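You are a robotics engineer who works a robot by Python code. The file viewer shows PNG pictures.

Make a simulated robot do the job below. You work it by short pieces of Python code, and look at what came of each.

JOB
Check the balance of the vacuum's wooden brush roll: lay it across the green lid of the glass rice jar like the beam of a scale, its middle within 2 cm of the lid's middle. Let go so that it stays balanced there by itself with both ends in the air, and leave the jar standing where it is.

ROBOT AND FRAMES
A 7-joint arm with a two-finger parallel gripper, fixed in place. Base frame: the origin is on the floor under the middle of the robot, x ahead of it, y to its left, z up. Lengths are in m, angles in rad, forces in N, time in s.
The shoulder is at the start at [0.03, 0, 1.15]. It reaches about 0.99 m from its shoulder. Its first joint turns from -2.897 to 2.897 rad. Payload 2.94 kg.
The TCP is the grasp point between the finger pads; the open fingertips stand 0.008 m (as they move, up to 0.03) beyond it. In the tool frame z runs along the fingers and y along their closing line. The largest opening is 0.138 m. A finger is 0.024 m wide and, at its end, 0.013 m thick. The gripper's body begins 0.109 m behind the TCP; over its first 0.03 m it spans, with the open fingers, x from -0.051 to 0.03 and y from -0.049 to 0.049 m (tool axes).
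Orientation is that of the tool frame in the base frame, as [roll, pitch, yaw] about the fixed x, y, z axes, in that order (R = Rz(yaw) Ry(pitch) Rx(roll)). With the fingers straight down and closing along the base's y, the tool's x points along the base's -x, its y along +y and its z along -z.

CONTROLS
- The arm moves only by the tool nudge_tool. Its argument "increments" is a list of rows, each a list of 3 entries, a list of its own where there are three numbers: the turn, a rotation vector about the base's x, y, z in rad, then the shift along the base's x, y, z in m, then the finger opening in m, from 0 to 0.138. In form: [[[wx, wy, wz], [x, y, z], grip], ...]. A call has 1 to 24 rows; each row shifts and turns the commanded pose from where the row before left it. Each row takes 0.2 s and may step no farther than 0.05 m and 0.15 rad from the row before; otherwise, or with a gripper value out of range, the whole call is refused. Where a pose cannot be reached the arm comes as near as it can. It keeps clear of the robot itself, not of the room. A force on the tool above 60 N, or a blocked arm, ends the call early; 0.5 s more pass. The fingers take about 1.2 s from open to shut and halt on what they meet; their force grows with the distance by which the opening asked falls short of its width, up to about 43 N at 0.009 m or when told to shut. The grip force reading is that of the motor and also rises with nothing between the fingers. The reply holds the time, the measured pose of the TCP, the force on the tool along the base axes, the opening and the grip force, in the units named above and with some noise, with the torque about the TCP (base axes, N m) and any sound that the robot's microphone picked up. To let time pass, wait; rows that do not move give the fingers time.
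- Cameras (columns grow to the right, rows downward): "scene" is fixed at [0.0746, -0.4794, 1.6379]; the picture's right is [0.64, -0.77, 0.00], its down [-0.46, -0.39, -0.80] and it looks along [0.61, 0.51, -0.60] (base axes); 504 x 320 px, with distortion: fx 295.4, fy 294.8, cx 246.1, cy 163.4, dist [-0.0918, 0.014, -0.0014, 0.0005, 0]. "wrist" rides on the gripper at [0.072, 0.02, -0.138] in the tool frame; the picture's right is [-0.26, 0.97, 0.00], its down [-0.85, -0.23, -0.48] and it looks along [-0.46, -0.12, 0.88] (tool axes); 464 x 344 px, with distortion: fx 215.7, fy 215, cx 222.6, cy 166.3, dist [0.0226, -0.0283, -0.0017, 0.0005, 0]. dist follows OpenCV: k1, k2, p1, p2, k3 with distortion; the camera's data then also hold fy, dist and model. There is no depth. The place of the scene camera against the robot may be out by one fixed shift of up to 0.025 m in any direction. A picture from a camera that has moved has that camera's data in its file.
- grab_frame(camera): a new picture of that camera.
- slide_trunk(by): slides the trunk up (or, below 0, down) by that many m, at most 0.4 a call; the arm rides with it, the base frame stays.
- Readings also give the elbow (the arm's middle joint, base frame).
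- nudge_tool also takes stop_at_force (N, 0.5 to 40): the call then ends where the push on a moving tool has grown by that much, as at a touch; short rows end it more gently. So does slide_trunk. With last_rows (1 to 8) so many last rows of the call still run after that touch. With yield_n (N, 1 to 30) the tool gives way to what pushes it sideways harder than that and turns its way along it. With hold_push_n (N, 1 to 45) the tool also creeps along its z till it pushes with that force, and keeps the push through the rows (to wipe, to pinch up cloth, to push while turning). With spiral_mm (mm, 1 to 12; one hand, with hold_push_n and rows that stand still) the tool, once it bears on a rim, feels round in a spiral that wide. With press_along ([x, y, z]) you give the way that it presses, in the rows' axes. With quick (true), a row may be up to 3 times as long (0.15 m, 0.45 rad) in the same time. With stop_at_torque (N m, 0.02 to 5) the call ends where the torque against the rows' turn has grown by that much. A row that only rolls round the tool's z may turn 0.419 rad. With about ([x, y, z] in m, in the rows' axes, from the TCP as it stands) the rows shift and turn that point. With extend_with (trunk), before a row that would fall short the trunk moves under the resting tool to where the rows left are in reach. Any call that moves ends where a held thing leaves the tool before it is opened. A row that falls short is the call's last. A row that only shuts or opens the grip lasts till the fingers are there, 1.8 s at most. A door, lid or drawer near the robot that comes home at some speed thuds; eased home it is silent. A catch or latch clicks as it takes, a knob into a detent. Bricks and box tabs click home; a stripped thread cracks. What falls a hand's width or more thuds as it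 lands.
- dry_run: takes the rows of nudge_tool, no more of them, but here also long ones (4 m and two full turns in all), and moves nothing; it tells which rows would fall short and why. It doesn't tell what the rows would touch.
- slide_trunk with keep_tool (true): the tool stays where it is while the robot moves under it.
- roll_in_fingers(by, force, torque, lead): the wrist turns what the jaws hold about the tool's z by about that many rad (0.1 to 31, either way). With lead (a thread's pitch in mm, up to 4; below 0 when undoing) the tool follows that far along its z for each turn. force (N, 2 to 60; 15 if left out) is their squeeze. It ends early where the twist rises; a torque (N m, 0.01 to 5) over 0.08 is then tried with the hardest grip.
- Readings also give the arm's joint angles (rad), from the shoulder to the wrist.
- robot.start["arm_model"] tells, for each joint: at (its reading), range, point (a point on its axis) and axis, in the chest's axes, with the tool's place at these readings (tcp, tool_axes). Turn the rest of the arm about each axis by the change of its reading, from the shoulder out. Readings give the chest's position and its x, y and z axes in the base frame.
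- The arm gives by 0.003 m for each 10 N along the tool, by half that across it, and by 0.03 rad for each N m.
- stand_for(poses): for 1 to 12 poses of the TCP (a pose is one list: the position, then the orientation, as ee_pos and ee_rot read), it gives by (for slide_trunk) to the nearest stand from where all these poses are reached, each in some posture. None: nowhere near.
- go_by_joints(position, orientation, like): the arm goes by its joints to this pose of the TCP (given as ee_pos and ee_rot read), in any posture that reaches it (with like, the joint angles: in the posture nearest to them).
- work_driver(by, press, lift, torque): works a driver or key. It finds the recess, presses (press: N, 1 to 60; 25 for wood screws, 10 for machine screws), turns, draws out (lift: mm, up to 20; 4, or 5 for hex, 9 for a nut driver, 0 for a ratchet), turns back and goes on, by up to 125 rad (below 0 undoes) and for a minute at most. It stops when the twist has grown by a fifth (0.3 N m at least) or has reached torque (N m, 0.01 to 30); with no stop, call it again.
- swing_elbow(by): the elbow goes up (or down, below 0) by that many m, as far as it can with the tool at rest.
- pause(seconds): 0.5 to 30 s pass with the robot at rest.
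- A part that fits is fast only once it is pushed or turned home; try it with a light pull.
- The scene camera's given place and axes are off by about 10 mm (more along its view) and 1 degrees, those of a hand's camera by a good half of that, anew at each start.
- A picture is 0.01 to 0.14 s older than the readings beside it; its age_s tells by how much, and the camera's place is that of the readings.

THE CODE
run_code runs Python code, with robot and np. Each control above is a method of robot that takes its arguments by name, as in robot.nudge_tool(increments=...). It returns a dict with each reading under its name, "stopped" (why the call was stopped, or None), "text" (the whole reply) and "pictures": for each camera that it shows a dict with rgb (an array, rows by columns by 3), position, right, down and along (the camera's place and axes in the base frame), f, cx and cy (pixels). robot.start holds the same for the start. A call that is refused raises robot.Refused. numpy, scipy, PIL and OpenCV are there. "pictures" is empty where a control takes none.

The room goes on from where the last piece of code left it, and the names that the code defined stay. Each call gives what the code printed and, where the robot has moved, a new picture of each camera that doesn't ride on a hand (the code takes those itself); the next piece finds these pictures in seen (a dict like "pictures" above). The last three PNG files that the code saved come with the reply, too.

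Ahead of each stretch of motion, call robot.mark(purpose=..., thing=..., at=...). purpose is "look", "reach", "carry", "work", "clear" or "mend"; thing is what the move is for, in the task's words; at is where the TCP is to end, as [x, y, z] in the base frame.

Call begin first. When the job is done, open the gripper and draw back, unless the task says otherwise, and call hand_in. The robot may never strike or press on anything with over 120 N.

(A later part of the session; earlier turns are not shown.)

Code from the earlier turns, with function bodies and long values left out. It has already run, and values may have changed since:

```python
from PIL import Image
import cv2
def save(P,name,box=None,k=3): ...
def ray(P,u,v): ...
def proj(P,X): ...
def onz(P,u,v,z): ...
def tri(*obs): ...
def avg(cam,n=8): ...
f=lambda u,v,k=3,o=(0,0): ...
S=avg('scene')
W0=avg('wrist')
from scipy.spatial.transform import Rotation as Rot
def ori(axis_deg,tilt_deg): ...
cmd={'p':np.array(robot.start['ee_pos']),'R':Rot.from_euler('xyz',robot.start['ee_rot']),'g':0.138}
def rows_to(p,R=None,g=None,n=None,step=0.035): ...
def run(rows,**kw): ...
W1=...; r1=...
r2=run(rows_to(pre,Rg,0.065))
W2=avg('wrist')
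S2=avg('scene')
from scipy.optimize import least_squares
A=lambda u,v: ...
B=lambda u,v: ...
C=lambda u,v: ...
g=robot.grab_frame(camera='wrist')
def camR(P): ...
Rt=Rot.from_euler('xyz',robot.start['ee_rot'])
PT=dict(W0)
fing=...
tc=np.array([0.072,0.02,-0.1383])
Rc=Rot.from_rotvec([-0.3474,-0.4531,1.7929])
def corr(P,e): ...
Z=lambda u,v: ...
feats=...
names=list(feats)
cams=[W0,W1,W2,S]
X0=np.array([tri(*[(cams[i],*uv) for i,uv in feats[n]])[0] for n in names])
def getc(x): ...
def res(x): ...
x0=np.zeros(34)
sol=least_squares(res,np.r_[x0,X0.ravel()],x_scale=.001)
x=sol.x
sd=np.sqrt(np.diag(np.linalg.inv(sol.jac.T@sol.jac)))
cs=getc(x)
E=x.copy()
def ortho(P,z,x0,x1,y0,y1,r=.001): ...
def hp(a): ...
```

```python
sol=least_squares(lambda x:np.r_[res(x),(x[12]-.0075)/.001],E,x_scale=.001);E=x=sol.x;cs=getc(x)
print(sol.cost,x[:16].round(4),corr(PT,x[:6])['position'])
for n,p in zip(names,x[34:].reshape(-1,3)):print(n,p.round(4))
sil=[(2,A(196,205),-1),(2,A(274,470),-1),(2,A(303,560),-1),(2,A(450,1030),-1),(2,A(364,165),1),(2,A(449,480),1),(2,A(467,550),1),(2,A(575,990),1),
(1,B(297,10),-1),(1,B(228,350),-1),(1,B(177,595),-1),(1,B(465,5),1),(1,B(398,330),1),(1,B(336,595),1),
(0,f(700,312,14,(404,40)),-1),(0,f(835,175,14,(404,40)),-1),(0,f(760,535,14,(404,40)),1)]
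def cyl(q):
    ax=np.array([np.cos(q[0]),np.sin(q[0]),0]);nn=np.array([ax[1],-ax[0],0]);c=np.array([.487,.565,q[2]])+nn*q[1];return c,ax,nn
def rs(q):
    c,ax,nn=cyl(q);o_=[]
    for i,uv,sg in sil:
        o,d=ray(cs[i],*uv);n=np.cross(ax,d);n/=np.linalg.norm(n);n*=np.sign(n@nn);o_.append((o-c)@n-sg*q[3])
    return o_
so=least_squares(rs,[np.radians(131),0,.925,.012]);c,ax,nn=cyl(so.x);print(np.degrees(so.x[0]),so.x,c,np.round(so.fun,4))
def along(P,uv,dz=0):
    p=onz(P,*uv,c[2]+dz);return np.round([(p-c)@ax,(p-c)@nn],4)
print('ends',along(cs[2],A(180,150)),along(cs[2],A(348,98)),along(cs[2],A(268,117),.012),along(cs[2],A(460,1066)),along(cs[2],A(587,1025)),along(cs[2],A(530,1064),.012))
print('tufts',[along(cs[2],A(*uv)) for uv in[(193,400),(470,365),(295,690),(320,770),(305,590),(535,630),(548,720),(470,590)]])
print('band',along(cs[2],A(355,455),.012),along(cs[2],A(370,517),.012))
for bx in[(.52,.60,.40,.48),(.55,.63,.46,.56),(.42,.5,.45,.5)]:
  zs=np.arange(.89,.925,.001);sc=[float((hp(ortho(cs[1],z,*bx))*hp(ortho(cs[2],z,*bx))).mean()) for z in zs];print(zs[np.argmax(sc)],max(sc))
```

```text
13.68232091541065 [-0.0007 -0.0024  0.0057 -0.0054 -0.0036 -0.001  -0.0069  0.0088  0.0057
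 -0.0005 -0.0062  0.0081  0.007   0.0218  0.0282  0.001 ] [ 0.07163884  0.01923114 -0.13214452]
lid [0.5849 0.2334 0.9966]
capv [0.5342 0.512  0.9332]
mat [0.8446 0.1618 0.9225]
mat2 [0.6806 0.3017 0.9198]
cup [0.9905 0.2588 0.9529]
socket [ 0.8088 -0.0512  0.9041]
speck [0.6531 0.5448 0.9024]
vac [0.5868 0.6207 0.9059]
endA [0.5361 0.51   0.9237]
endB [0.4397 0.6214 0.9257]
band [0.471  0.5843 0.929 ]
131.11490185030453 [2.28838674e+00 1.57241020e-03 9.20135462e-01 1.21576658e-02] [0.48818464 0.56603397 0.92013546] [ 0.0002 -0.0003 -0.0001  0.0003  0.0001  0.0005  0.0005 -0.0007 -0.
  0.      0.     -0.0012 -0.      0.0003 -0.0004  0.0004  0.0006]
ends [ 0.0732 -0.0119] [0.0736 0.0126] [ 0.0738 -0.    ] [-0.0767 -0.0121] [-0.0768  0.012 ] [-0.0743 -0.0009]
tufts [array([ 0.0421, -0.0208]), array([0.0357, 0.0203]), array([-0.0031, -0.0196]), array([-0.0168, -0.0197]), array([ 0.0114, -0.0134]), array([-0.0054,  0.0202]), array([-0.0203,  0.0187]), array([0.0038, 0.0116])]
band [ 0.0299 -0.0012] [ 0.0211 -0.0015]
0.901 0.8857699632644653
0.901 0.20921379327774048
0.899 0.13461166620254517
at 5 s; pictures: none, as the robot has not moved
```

```python
def oncyl(P,uv,r):
    o,d=ray(P,*uv);o=o-c;o2=np.array([o@nn,o[2]]);d2=np.array([d@nn,d[2]])
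    a=d2@d2;b=o2@d2;D=b*b-a*(o2@o2-r*r);t=(-b-np.sqrt(max(D,0)))/a;p=o+t*d
    return round(float(p@ax),4),round(float(np.degrees(np.arctan2(p@nn,p[2])))),D>0
for uv in[(395,212),(338,262),(287,312),(238,355),(205,395),(237,435),(470,590),(510,620),(350,800),(388,845),(418,850),(452,873),(487,897),(530,920),(565,945)]:print(uv,oncyl(cs[2],A(*uv),.0195))
for uv in[(270,45),(250,80),(235,130),(232,190),(255,290),(295,325),(322,375),(350,410),(375,450),(380,500),(170,490)]:print('B',uv,oncyl(cs[1],B(*uv),.0195))
def strip(P,k=8000):
    o=P['position']-c;n=np.cross(ax,o);n/=np.linalg.norm(n);n*=np.sign(n@nn)
    gs,gn=np.meshgrid(np.arange(-.085,.085,1/k),np.arange(-.028,.028,1/k));X=c+gs.reshape(-1,1)*ax+gn.reshape(-1,1)*n
    uv=proj(P,X).astype('float32');im=cv2.remap(np.asarray(P['rgb'],'float32'),uv[:,0].reshape(gs.shape),uv[:,1].reshape(gs.shape),cv2.INTER_LANCZOS4).clip(0,255).astype('uint8')
    for s_ in range(-80,81,10):
        u=int((s_/1000+.085)*k);cv2.line(im,(u,0),(u,14),(255,0,0),1);cv2.putText(im,str(s_),(u-12,28),0,.45,(255,0,0))
    print('view angle',np.degrees(np.arctan2(o@nn,o[2])),o@ax)
    return im
Image.fromarray(np.vstack([strip(cs[2]),strip(cs[1]),strip(cs[3])])).save('a.png')
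for t in(5,6,7,8,9):
    Rn=ori(131.1,t);zt=Rn.as_matrix()[:,2];pg=c-zt*.023
    print(t,robot.dry_run(increments=[[(Rn*cmd['R'].inv()).as_rotvec().tolist(),(pg-cmd['p']).tolist(),.06],[[0,0,0],[-.005,-.015,.06],.06]])['text'])
```

```text
(395, 212) (0.0588, 41, np.True_)
(338, 262) (0.0551, 9, np.True_)
(287, 312) (0.051, -16, np.True_)
(238, 355) (0.0473, -43, np.True_)
(205, 395) (0.0427, -77, np.True_)
(237, 435) (0.0369, -58, np.True_)
(470, 590) (0.0078, 29, np.True_)
(510, 620) (0.0006, 49, np.True_)
(350, 800) (-0.0199, -60, np.True_)
(388, 845) (-0.0274, -43, np.True_)
(418, 850) (-0.0287, -28, np.True_)
(452, 873) (-0.0335, -15, np.True_)
(487, 897) (-0.039, -3, np.True_)
(530, 920) (-0.0454, 15, np.True_)
(565, 945) (-0.0524, 30, np.True_)
B (270, 45) (0.0051, -74, np.True_)
B (250, 80) (0.0013, -83, np.True_)
B (235, 130) (-0.0046, -88, np.True_)
B (232, 190) (-0.0124, -80, np.True_)
B (255, 290) (-0.0253, -55, np.True_)
B (295, 325) (-0.0296, -34, np.True_)
B (322, 375) (-0.0357, -19, np.True_)
B (350, 410) (-0.0399, -3, np.True_)
B (375, 450) (-0.0447, 14, np.True_)
B (380, 500) (-0.0512, 24, np.True_)
B (170, 490) (-0.052, -82, np.True_)
view angle -5.089229564695218 0.06680124395715885
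view angle -25.944403453194024 -0.05799261736289264
view angle -54.71872972573644 -0.5087460928500934
5 every row is in reach
6 every row is in reach
7 every row is in reach
8 every row is in reach
9 every row is in reach
at 5 s; pictures: scene, a.png
```

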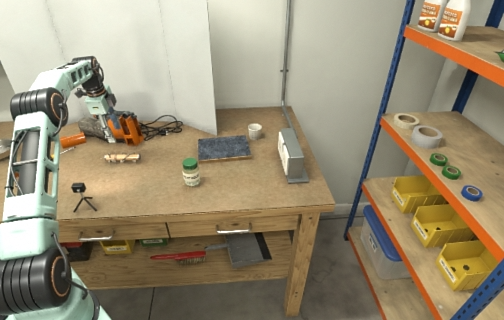

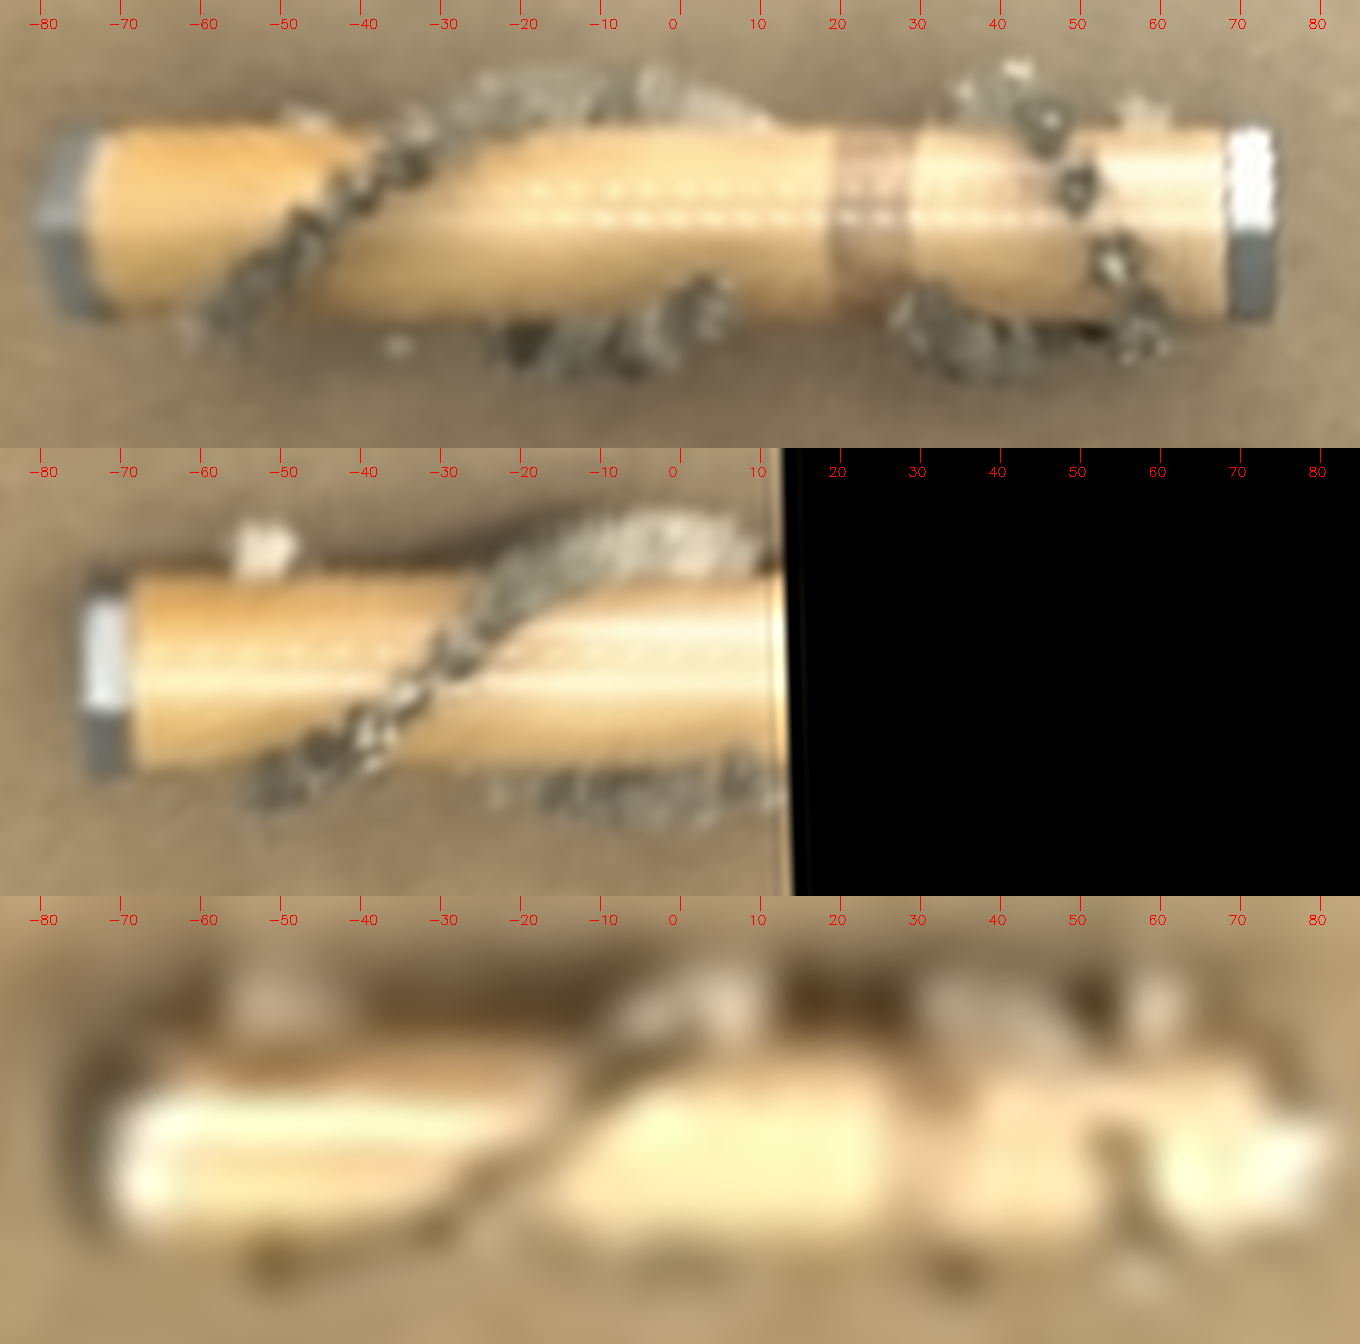

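```python
L=E[34:37].copy()
ims=[cv2.resize(ortho(cs[i],L[2],L[0]-.04,L[0]+.03999,L[1]-.04,L[1]+.03999,.0002),(400,400)).clip(0,255).astype('uint8') for i in(0,1,3)]
for im in ims:cv2.circle(im,(200,200),int(.027/.0002),(255,0,0),1)
Image.fromarray(np.hstack(ims)).save('b.png')
tuf=[(8-6*k,-148+18*k+o) for k in range(11) for o in(0,180)]+[(35+4*k,-137+30*k+o) for k in range(7) for o in(0,180)]
pts=[]
for s_,th in tuf:
    th=np.radians(th);er=np.array([0,np.sin(th),np.cos(th)]);et=np.array([0,np.cos(th),-np.sin(th)])
    for a in np.arange(8)*np.pi/4:pts.append(np.array([s_+2.2*np.cos(a),0,0])+19.7*er+2.2*np.sin(a)*et)
for s_ in np.arange(-45,45.1,.5):
    for th in np.radians(np.arange(0,360,10)):pts.append([s_,12*np.sin(th),12*np.cos(th)])
pts=np.array(pts)
phis=np.arange(-90,90,5);psis=np.arange(-20,20.1,1)
print('phi   ',' '.join('%4d'%p for p in phis))
for s0 in(-10,-6,-3,0,3,6,10,13):
    H=np.zeros((len(phis),len(psis)))
    for i,ph in enumerate(phis):
        for j,ps in enumerate(psis):
            q=Rot.from_euler('xy',[-ph,ps],degrees=True).apply(pts);m=np.hypot(q[:,0]-s0,q[:,1])<26;H[i,j]=-q[m,2].min()
    print('s0 %3d'%s0,' '.join('%4.1f'%h for h in H.min(1)));print('  pit ',' '.join('%4d'%p for p in psis[H.argmin(1)]))
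```

```text
phi     -90  -85  -80  -75  -70  -65  -60  -55  -50  -45  -40  -35  -30  -25  -20  -15  -10   -5    0    5   10   15   20   25   30   35   40   45   50   55   60   65   70   75   80   85
s0 -10 17.3 17.7 18.1 18.6 19.1 19.5 19.8 19.8 19.7 19.4 19.2 19.1 18.8 19.0 19.0 19.0 18.9 18.6 18.1 17.6 16.7 15.9 14.9 14.9 14.9 14.9 15.3 15.3 15.5 15.5 15.9 15.9 16.2 16.5 16.6 17.0
  pit    17   18   18   20   20   19    0   -1   -4  -10  -11  -10   -8   -6   -5   -3   -1    0    2    4    5    7    9   10   10   10   11   11   11   12   12   13   14   14   15   16
s0  -6 17.7 18.0 18.2 18.7 19.2 19.5 19.8 19.8 19.7 19.4 19.1 19.0 18.6 18.3 18.2 18.2 18.1 17.9 17.6 17.2 16.6 15.8 15.2 15.2 15.3 15.4 15.6 15.7 15.9 16.0 16.3 16.4 16.5 16.8 17.1 17.3
  pit    15   15   16   17   18   19    0   -1   -4  -10  -12  -12  -11  -11  -10   -8   -6   -4   -2    1    4    6    8    9    9    9   10   10   10   11   11   12   12   13   13   14
s0  -3 17.8 18.1 18.4 18.8 19.3 19.6 19.8 19.8 19.7 19.4 19.1 18.9 18.5 18.2 18.0 17.7 17.8 17.7 17.5 17.1 16.5 15.8 15.2 15.3 15.8 15.7 15.8 16.1 16.2 16.2 16.6 16.6 16.7 17.1 17.3 17.5
  pit    13   14   14   15   16   17    0   -1   -4  -10  -13  -12  -12  -11  -11  -11   -8   -6   -3    0    3    6    7    8    9    9    9    9   10   10   10   11   11   12   12   13
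s0   0 17.9 18.2 18.5 18.8 19.3 19.7 19.8 19.8 19.7 19.4 19.0 18.7 18.5 18.0 17.8 17.7 17.3 16.9 16.4 16.1 15.8 15.3 14.8 15.2 15.6 15.7 16.2 16.2 16.3 16.5 16.8 16.8 16.9 17.2 17.5 17.7
  pit    12   13   13   14   14    2    0   -1   -4  -10  -14  -14  -13  -12  -12  -11  -11  -10   -9   -6   -2    2    6    7    7    8    8    9    9    9   10   10   10   11   11   12
s0   3 18.0 18.4 18.7 18.8 19.4 19.7 19.8 19.8 19.7 19.4 18.9 18.7 18.4 17.9 17.6 17.5 17.1 16.7 16.2 15.8 15.5 14.9 14.0 14.0 15.1 15.6 16.1 16.3 16.6 16.7 16.9 17.1 17.3 17.4 17.7 17.7
  pit    11   12   12   12    8    2    0   -1   -4  -10  -15  -15  -14  -13  -13  -13  -12  -11  -10   -8   -4   -1    1    4    6    7    8    8    8    9    9    9    9   10   10   11
s0   6 18.1 18.5 18.9 19.2 19.4 19.7 19.8 19.8 19.7 19.4 18.9 18.6 18.2 17.8 17.5 17.3 16.9 16.5 16.1 15.6 14.9 14.1 13.4 13.1 14.0 14.9 15.5 15.9 16.6 16.8 17.2 17.1 17.3 17.6 17.8 17.9
  pit    10   11   10    8    7    2    0   -1   -4  -10  -15  -16  -16  -15  -14  -14  -13  -12  -11  -10   -8   -6   -3    2    3    5    6    7    7    8    8    9    9    9   10   10
s0  10 19.1 19.3 19.6 19.7 19.7 19.7 19.8 19.8 19.7 19.4 18.9 18.2 18.0 17.6 17.1 17.0 16.6 16.2 15.8 15.3 14.7 14.0 13.3 12.4 12.0 12.0 13.2 14.0 15.0 15.8 16.4 16.9 17.3 17.8 18.5 18.9
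  pit     4    3    2    2    1    1    0   -1   -4  -10  -20  -19  -18  -17  -16  -15  -15  -14  -12  -11   -9   -7   -4   -1    0    0    1    3    4    6    6    7    8    8    6    5
s0  13 19.8 19.7 19.8 19.8 19.8 19.8 19.8 19.8 19.7 19.4 18.9 18.2 17.7 17.4 16.8 16.6 16.3 16.0 15.5 15.0 14.5 13.9 13.2 12.4 12.0 12.0 12.0 13.8 14.7 15.5 16.2 17.6 18.5 19.0 19.5 19.6
  pit     0    0    0    0    0    0    0   -1   -4  -10  -20  -20  -20  -19  -18  -17  -16  -15  -14  -12  -10   -8   -5   -2    0    0    0    2    4    5    6    4    2    2    1    1
at 5 s; pictures: b.png
```

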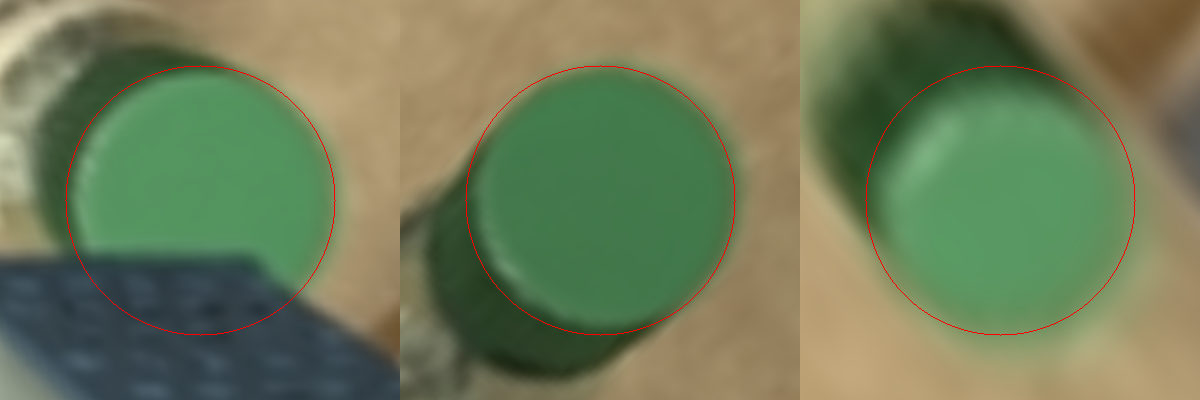

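```python
L=np.array([0.5858,0.2337,0.9966])
Rg=ori(131.1,16);zt=Rg.as_matrix()[:,2];pg=c-.004*ax-zt*.0233
robot.mark(purpose='reach',thing='wooden brush roll',at=pg.tolist())
r3=run(rows_to(pg-zt*.018,Rg,0.055,n=6))
W3=corr(avg('wrist'),E[:6])
def overlay(P,name,X,box=None,k=3):
    save(P,name,box,k);im=np.array(Image.open(name));o=np.array(box[:2]) if box else 0
    for uv in proj(P,np.array(X)):cv2.circle(im,tuple(int(v) for v in (uv-o+.5)*k-.5),3,(255,0,0),-1)
    Image.fromarray(im).save(name)
def model(c,ax,nn,up,phi=0):
    X=[c+ax*s_/1e3+.0195*(np.sin(np.radians(t+phi))*nn+np.cos(np.radians(t+phi))*up) for s_,t in tuf if np.cos(np.radians(t+phi))>-.3]
    X+=[c+ax*s_+.0135*(np.sin(np.radians(t+phi))*nn+np.cos(np.radians(t+phi))*up) for s_ in(-.0745,.0745) for t in(-60,0,60)]
    return X
overlay(W3,'w.png',model(c,ax,nn,np.array([0,0,1.])),(120,0,340,230),5);print(pg,pg-zt*.018)
```

```text
clock: 6.5
ee_pos: [0.4855, 0.5558, 0.9609]
ee_rot: [2.864, 0.003, 2.286]
contact_force: [0.8, -0.3, -0.3]
moment: [0.03, 0.0, -0.02]
width: 0.0559
grip_force: 0.1
joint angles: [-0.965, 0.946, -0.117, 1.045, 0.051, 0.881, 1.737]
elbow: [0.2107, 0.2535, 1.3319]
joints allow a turn about the tool's z of: [1.571, -5.236]
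trunk travel left (down, up): [-0.37, 0.084]
chest position: [-0.0, -0.0002, 1.1496]
chest axes: [[1.0, 0.0, 0.0], [0.0, 1.0, 0.0], [0.0, 0.0, 1.0]]
[0.48597528 0.55879851 0.94253286] [0.48223649 0.55553696 0.95983557]
at 7 s; pictures: scene, w.png
```

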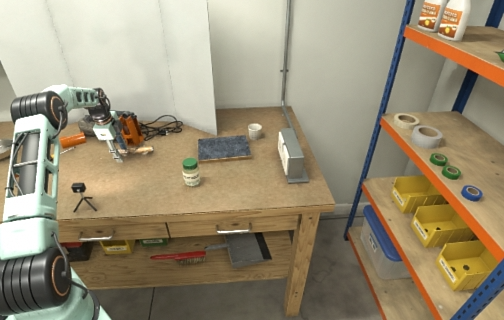

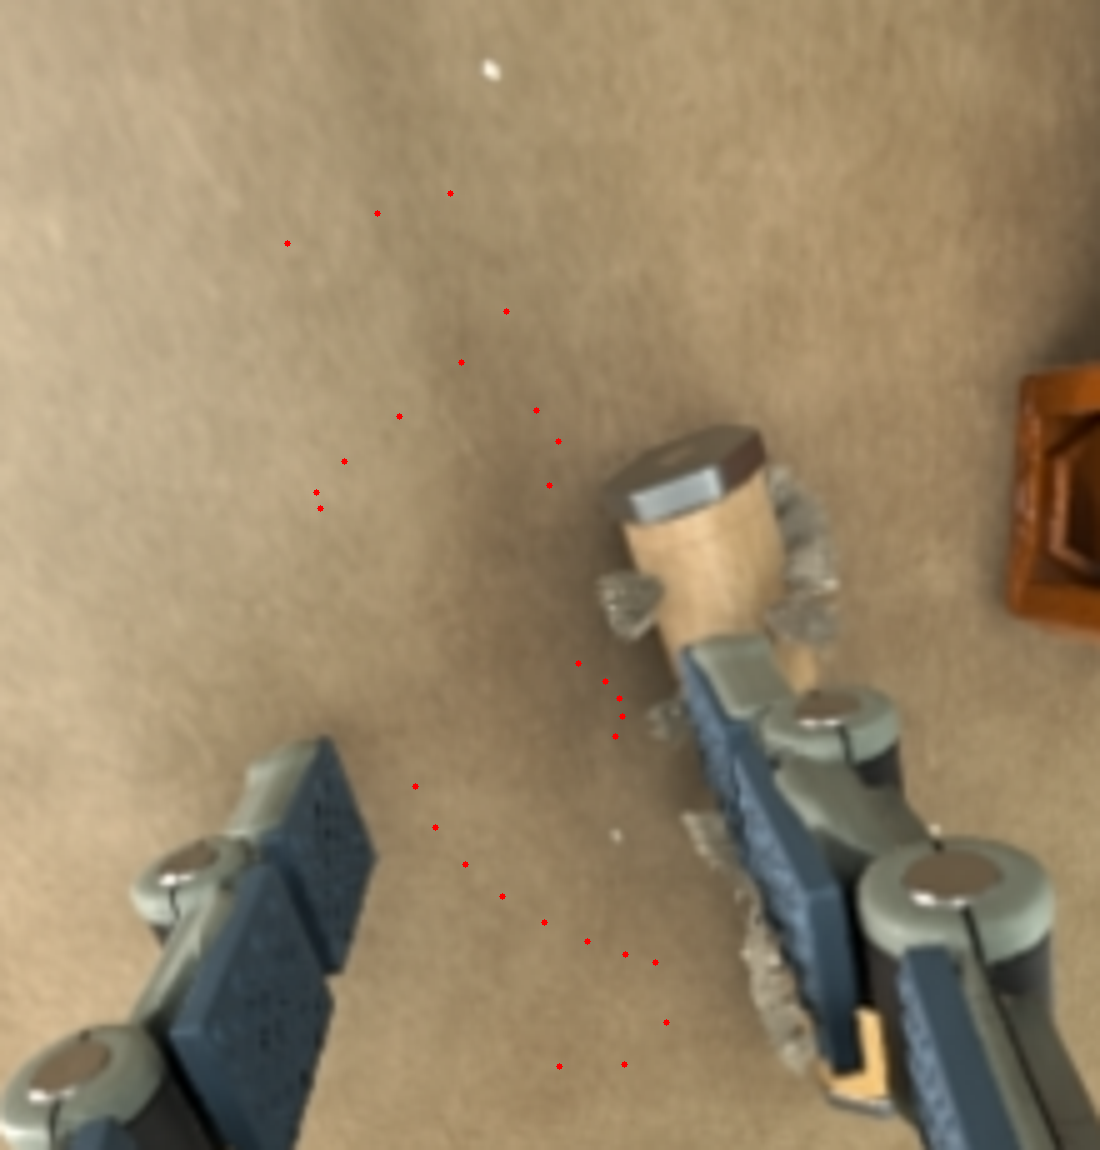

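```python
W3b=corr(avg('wrist'),E[:6]);S3=corr(avg('scene'),E[6:12])
save(W3b,'w.png');save(S3,'a.png',(85,115,185,185),12);save(S2,'b.png',(85,115,185,185),12)
print({k:v for k,v in W3b.items() if k!='rgb'});print(r3.keys(),r3['pictures'].keys())
```

```text
{'position': array([0.42256952, 0.59832887, 1.09427111]), 'right': array([0.87260706, 0.41182208, 0.26260141]), 'down': array([ 0.28872985, -0.86858899,  0.40272602]), 'along': array([ 0.39394416, -0.2756007 , -0.8768422 ]), 'f': 215.7, 'cx': 222.6, 'cy': 166.3, 'fy': 215.0, 'dist': array([ 0.0226, -0.0283, -0.0017,  0.0005,  0.    ]), 'model': 'radial', 'age_s': 0.044}
dict_keys(['stopped', 'text', 'clock', 'ee_pos', 'ee_rot', 'contact_force', 'moment', 'width', 'grip_force', 'joint angles', 'elbow', "joints allow a turn about the tool's z of", 'trunk travel left (down, up)', 'chest position', 'chest axes', 'pictures']) dict_keys([])
at 7 s; pictures: w.png, a.png, b.png
```

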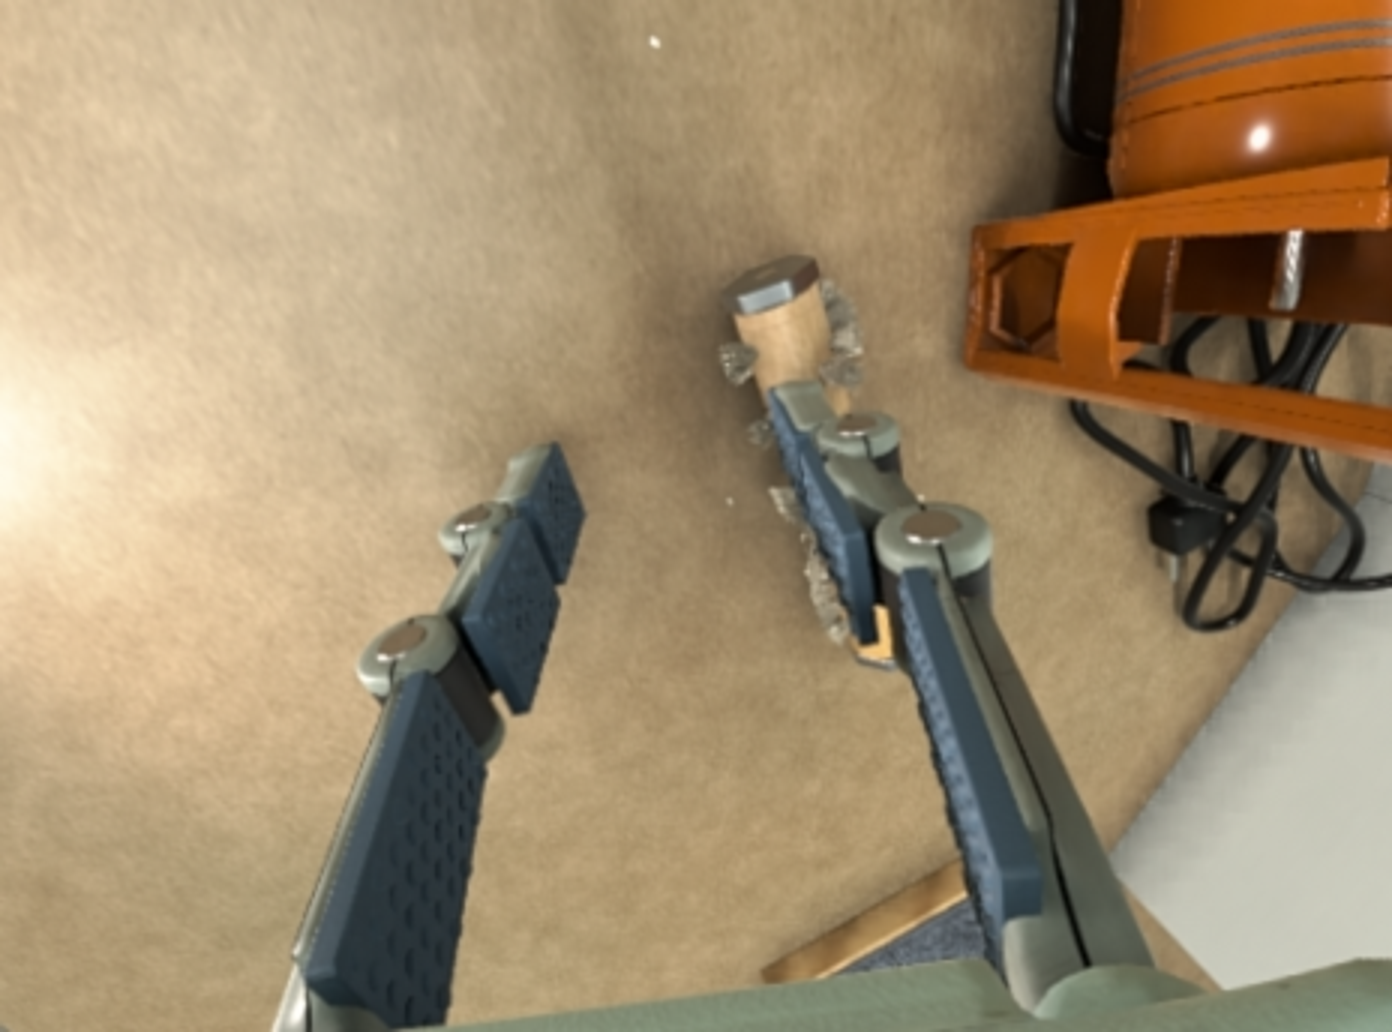

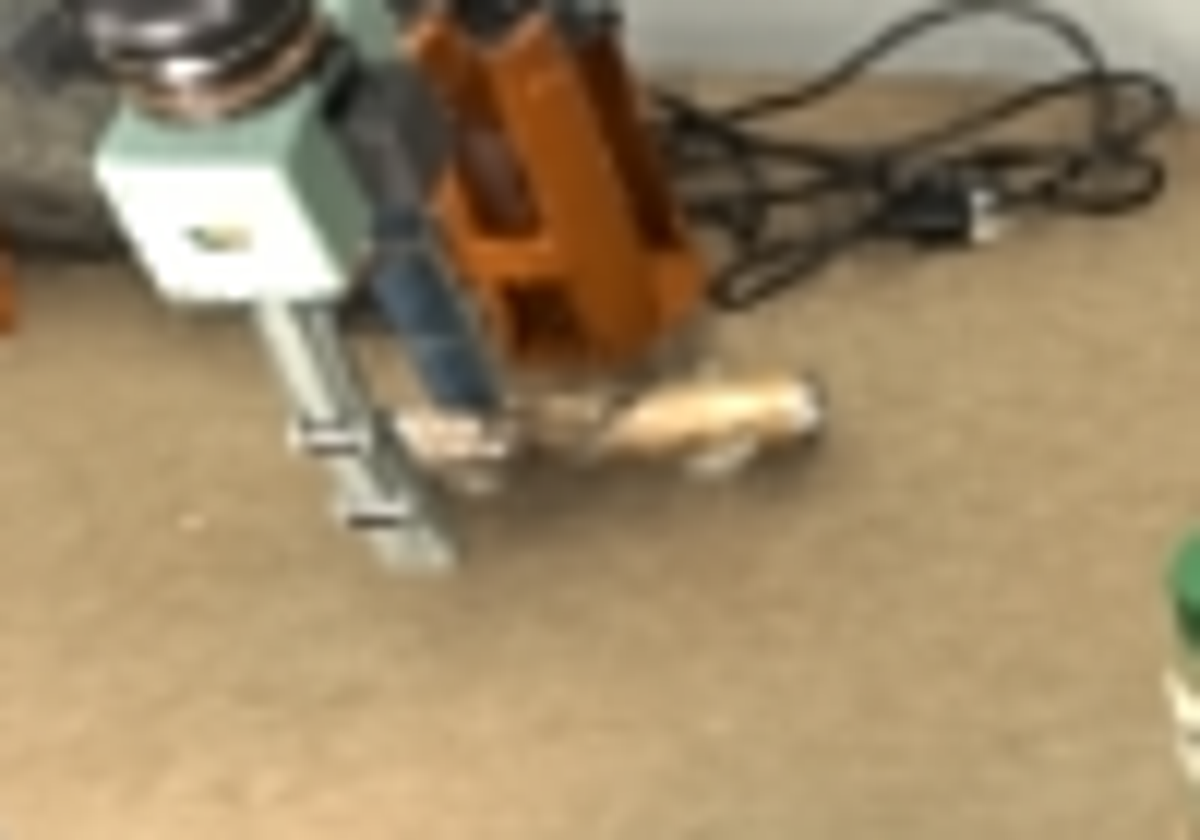

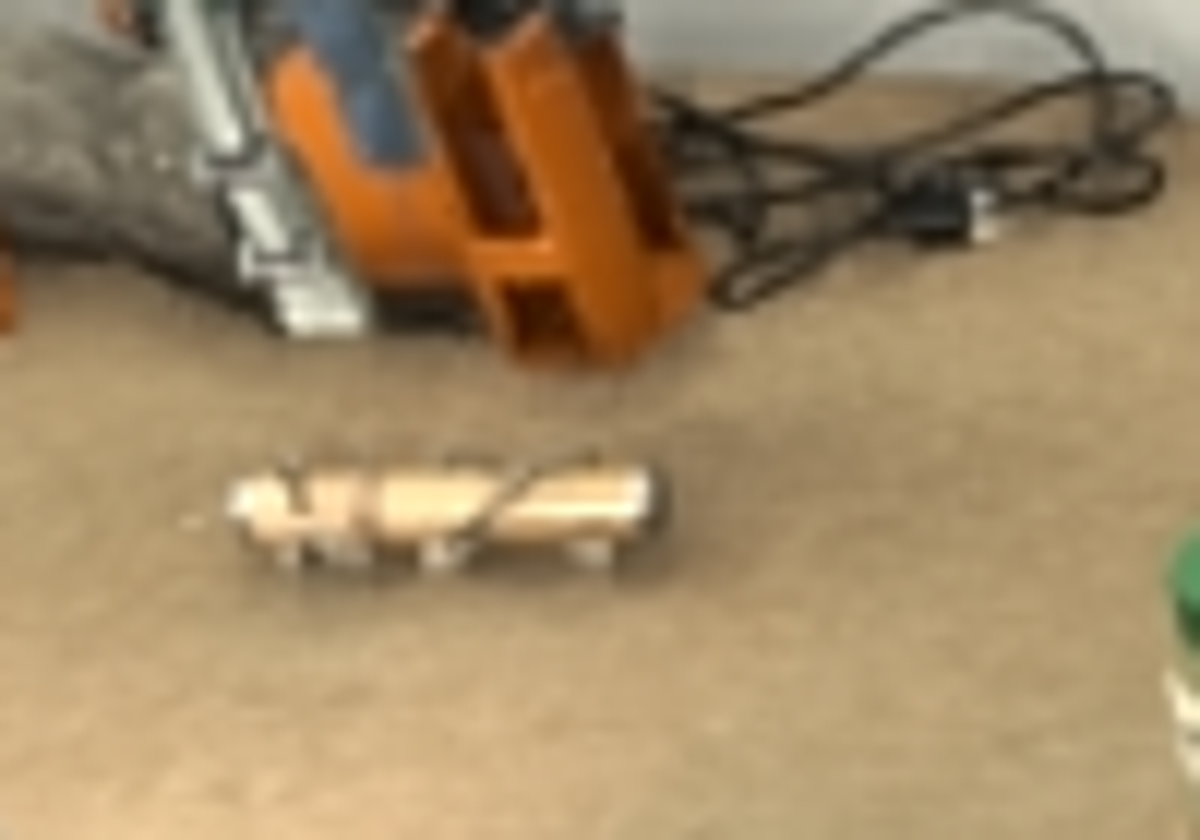

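```python
D=lambda u,v:f(u,v,5,(120,0));F=lambda u,v:f(u,v,12,(85,115))
eb=onz(W3b,*D(676,455),.92);ea=onz(W3b,*D(880,1095),.92)
print(eb,ea,np.linalg.norm(eb-ea),np.degrees(np.arctan2(*(eb-ea)[[1,0]])))
print(onz(S3,*F(395,432),.92),onz(S3,*F(820,408),.92),'before',onz(S3,*F(232,505),.92),onz(S3,*F(660,500),.92),c+ax*.075,c-ax*.075)
print('speck',tri((cs[2],*f(632,87)),(W3b,*D(491,69))),tri((cs[2],*A(552,811)),(W3b,*D(615,835))))
Rt=Rot.from_euler('xyz',r3['ee_rot'])
print('far tip',r3['ee_pos']+Rt.apply([[.012,.028,.029],[-.012,.028,.029],[.012,.041,.029],[-.012,.041,.029]]))
print('vac',tri((cs[2],*f(864,315)),(W3b,*f(967,365))),tri((cs[2],*f(864,215)),(W3b,*f(973,228))))
```

```text
[0.49777215 0.61434829 0.92      ] [0.6140514  0.51058055 0.92      ] 0.15584802431710937 138.2542424580747
[0.50202884 0.62833345 0.92      ] [0.61100266 0.5180958  0.92      ] before [0.43943276 0.63324814 0.92      ] [0.5401484  0.51437058 0.92      ] [0.4388668  0.6225384  0.92013546] [0.53750248 0.50952954 0.92013546]
speck (array([0.4508, 0.6525, 0.9017]), [0.0, 0.0]) (array([0.5286, 0.5459, 0.9048]), [0.0007, 0.0007])
far tip [[0.504      0.5876839  0.94064743]
 [0.51973844 0.56956495 0.94071943]
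 [0.51343175 0.59589064 0.94420995]
 [0.52917019 0.57777169 0.94428195]]
vac (array([0.5861, 0.6199, 0.907 ]), [0.0007, 0.0007]) (array([0.5632, 0.6566, 0.9035]), [0.0004, 0.0004])
at 7 s; pictures: none, as the robot has not moved
```

```python
c2=np.array([.556,.562,.920]);Rg=ori(137.5,17);zt=Rg.as_matrix()[:,2];pre2=c2-zt*(.0233+.055)
def rows_curve(ctrl,R=None,g=None,n=8):
    from math import comb
    R=cmd['R'] if R is None else R; g=cmd['g'] if g is None else g
    Pn=[cmd['p']]+[np.array(p,float) for p in ctrl];m=len(Pn)-1;w=(R*cmd['R'].inv()).as_rotvec()
    wt=np.sin(np.pi*(np.arange(n)+.5)/n)**.8;wt/=wt.sum();t=np.r_[0,np.cumsum(wt)]
    X=np.array([sum(comb(m,i)*u**i*(1-u)**(m-i)*Pn[i] for i in range(m+1)) for u in t])
    return [[(w*k).tolist(),d.tolist(),float(np.clip(cmd['g']+(g-cmd['g'])*u,0,.138))] for k,d,u in zip(wt,np.diff(X,axis=0),t[1:])]
rw=rows_curve([cmd['p']+[-.005,-.008,.045],pre2],Rg,.062,n=8)
d=robot.dry_run(increments=rw+[[[0,0,0],(zt*.055).tolist(),.06]]);print(d['text'])
if 'fall short' not in d['text']:
    robot.mark(purpose='mend',thing='wooden brush roll',at=pre2.tolist())
    r4=run(rw);W4=corr(avg('wrist'),E[:6]);S4=corr(avg('scene'),E[6:12]);save(W4,'w.png',(130,10,330,210),6);print(pre2)
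```

```text
every row is in reach
clock: 8.9
ee_pos: [0.5436, 0.5434, 0.9948]
ee_rot: [2.851, -0.001, 2.398]
contact_force: [-0.3, 0.0, -0.2]
moment: [-0.03, -0.01, 0.01]
width: 0.06
grip_force: 0.1
joint angles: [-0.836, 1.007, -0.059, 0.827, 0.066, 1.018, 1.529]
elbow: [0.251, 0.239, 1.3147]
joints allow a turn about the tool's z of: [1.571, -4.887]
trunk travel left (down, up): [-0.37, 0.084]
chest position: [0.0001, -0.0001, 1.1496]
chest axes: [[1.0, 0.0, -0.0001], [0.0, 1.0, -0.0001], [0.0001, 0.0001, 1.0]]
[0.54053391 0.54512173 0.99487866]
at 9 s; pictures: scene, w.png
```

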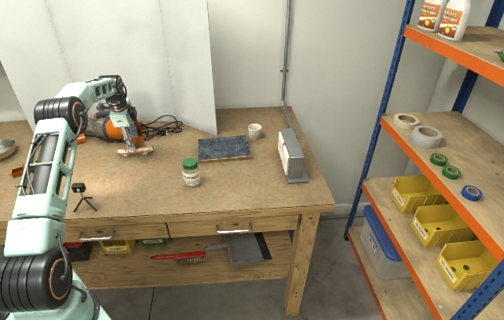

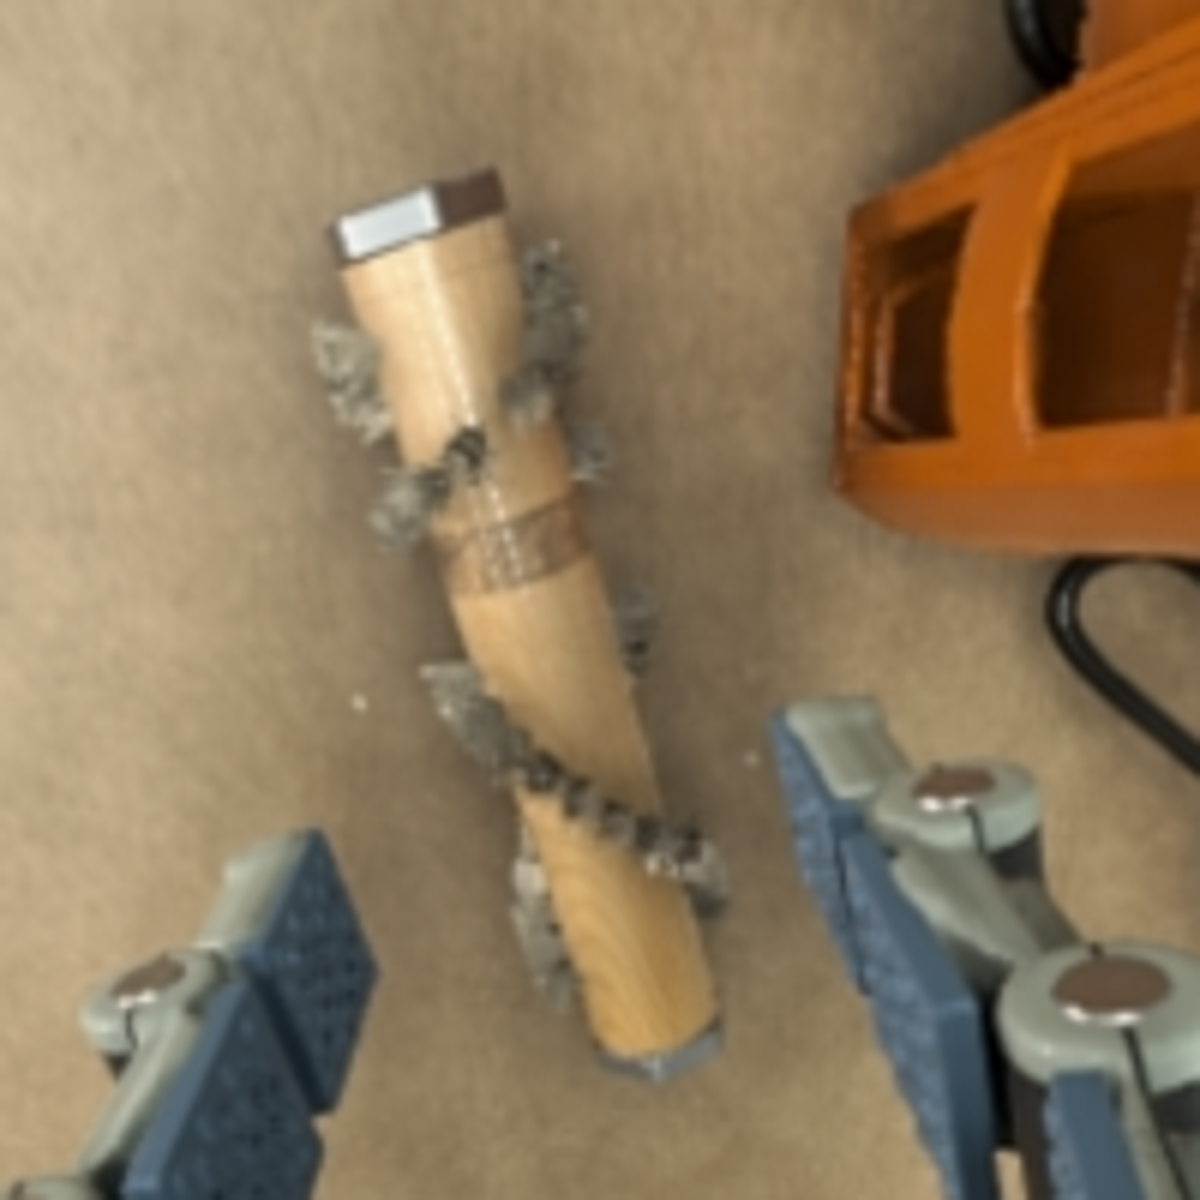

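```python
G=lambda u,v:f(u,v,6,(130,10))
def fitcyl(obs,c0,a0,r=None):
    def cy(q):
        ax=np.array([np.cos(q[0]),np.sin(q[0]),0]);nn=np.array([ax[1],-ax[0],0]);return np.array([c0[0],c0[1],q[2]])+nn*q[1],ax,nn
    def rs(q):
        c,ax,nn=cy(q);o_=[(q[2]-c0[2])*.3]
        for P,uv,sg in obs:
            o,d=ray(P,*uv);n=np.cross(ax,d);n/=np.linalg.norm(n);n*=np.sign(n@nn);o_.append((o-c)@n-sg*q[3])
        return o_
    so=least_squares(rs,[np.radians(a0),0,c0[2],.012]);print(np.degrees(so.x[0]),so.x,np.round(so.fun,4));return cy(so.x)
c,ax,nn=fitcyl([(W4,G(343,280),-1),(W4,G(402,455),-1),(W4,G(456,620),-1),(W4,G(594,1035),-1),(W4,G(506,225),1),(W4,G(580,510),1),(W4,G(653,780),1),(W4,G(716,1010),1),(W3b,D(628,545),-1),(W3b,D(672,655),-1),(W3b,D(769,485),1)],c2,137.5)
print(c,'ends',along(W4,G(328,229)),along(W4,G(495,168),.003),along(W4,G(430,185),.0135),along(W4,G(660,1080),.0135),along(W4,G(603,1066),.007),along(W4,G(720,1047),.006))
for uv in[(545,255),(560,320),(530,395),(465,450),(410,495),(385,520),(430,680),(455,720),(490,750),(538,775),(580,800),(620,825),(660,850),(700,860),(720,890)]:print(uv,oncyl(W4,G(*uv),.0195))
Image.fromarray(np.vstack([strip(W4),strip(W3b),strip(S3)])).save('a.png')
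overlay(W4,'w.png',model(c,ax,nn,np.array([0,0,1.]),62),(130,10,330,210),6)
```

```text
138.23352611018154 [2.41263017e+00 8.50699144e-05 9.21228622e-01 1.20022277e-02] [ 0.0004 -0.0003 -0.0001 -0.0001  0.0002  0.0001 -0.0002 -0.0002 -0.0001
 -0.0003  0.0006  0.0004]
[0.55605666 0.56206345 0.92122862] ends [ 0.0779 -0.0122] [0.0786 0.0123] [0.0785 0.0005] [-0.0673 -0.0048] [-0.064  -0.0131] [-0.0709  0.0096]
(545, 255) (0.0666, 41, np.True_)
(560, 320) (0.0584, 40, np.True_)
(530, 395) (0.051, 14, np.True_)
(465, 450) (0.047, -19, np.True_)
(410, 495) (0.043, -49, np.True_)
(385, 520) (0.04, -72, np.True_)
(430, 680) (0.0139, -86, np.True_)
(455, 720) (0.0079, -70, np.True_)
(490, 750) (0.003, -51, np.True_)
(538, 775) (-0.002, -30, np.True_)
(580, 800) (-0.0077, -15, np.True_)
(620, 825) (-0.014, 0, np.True_)
(660, 850) (-0.0211, 16, np.True_)
(700, 860) (-0.0275, 40, np.True_)
(720, 890) (-0.0361, 53, np.True_)
view angle -11.321775339675916 0.06924033326880233
view angle -19.672982280005087 0.12371976304170818
view angle -57.23363588710244 -0.3276714347170023
at 9 s; pictures: a.png, w.png
```

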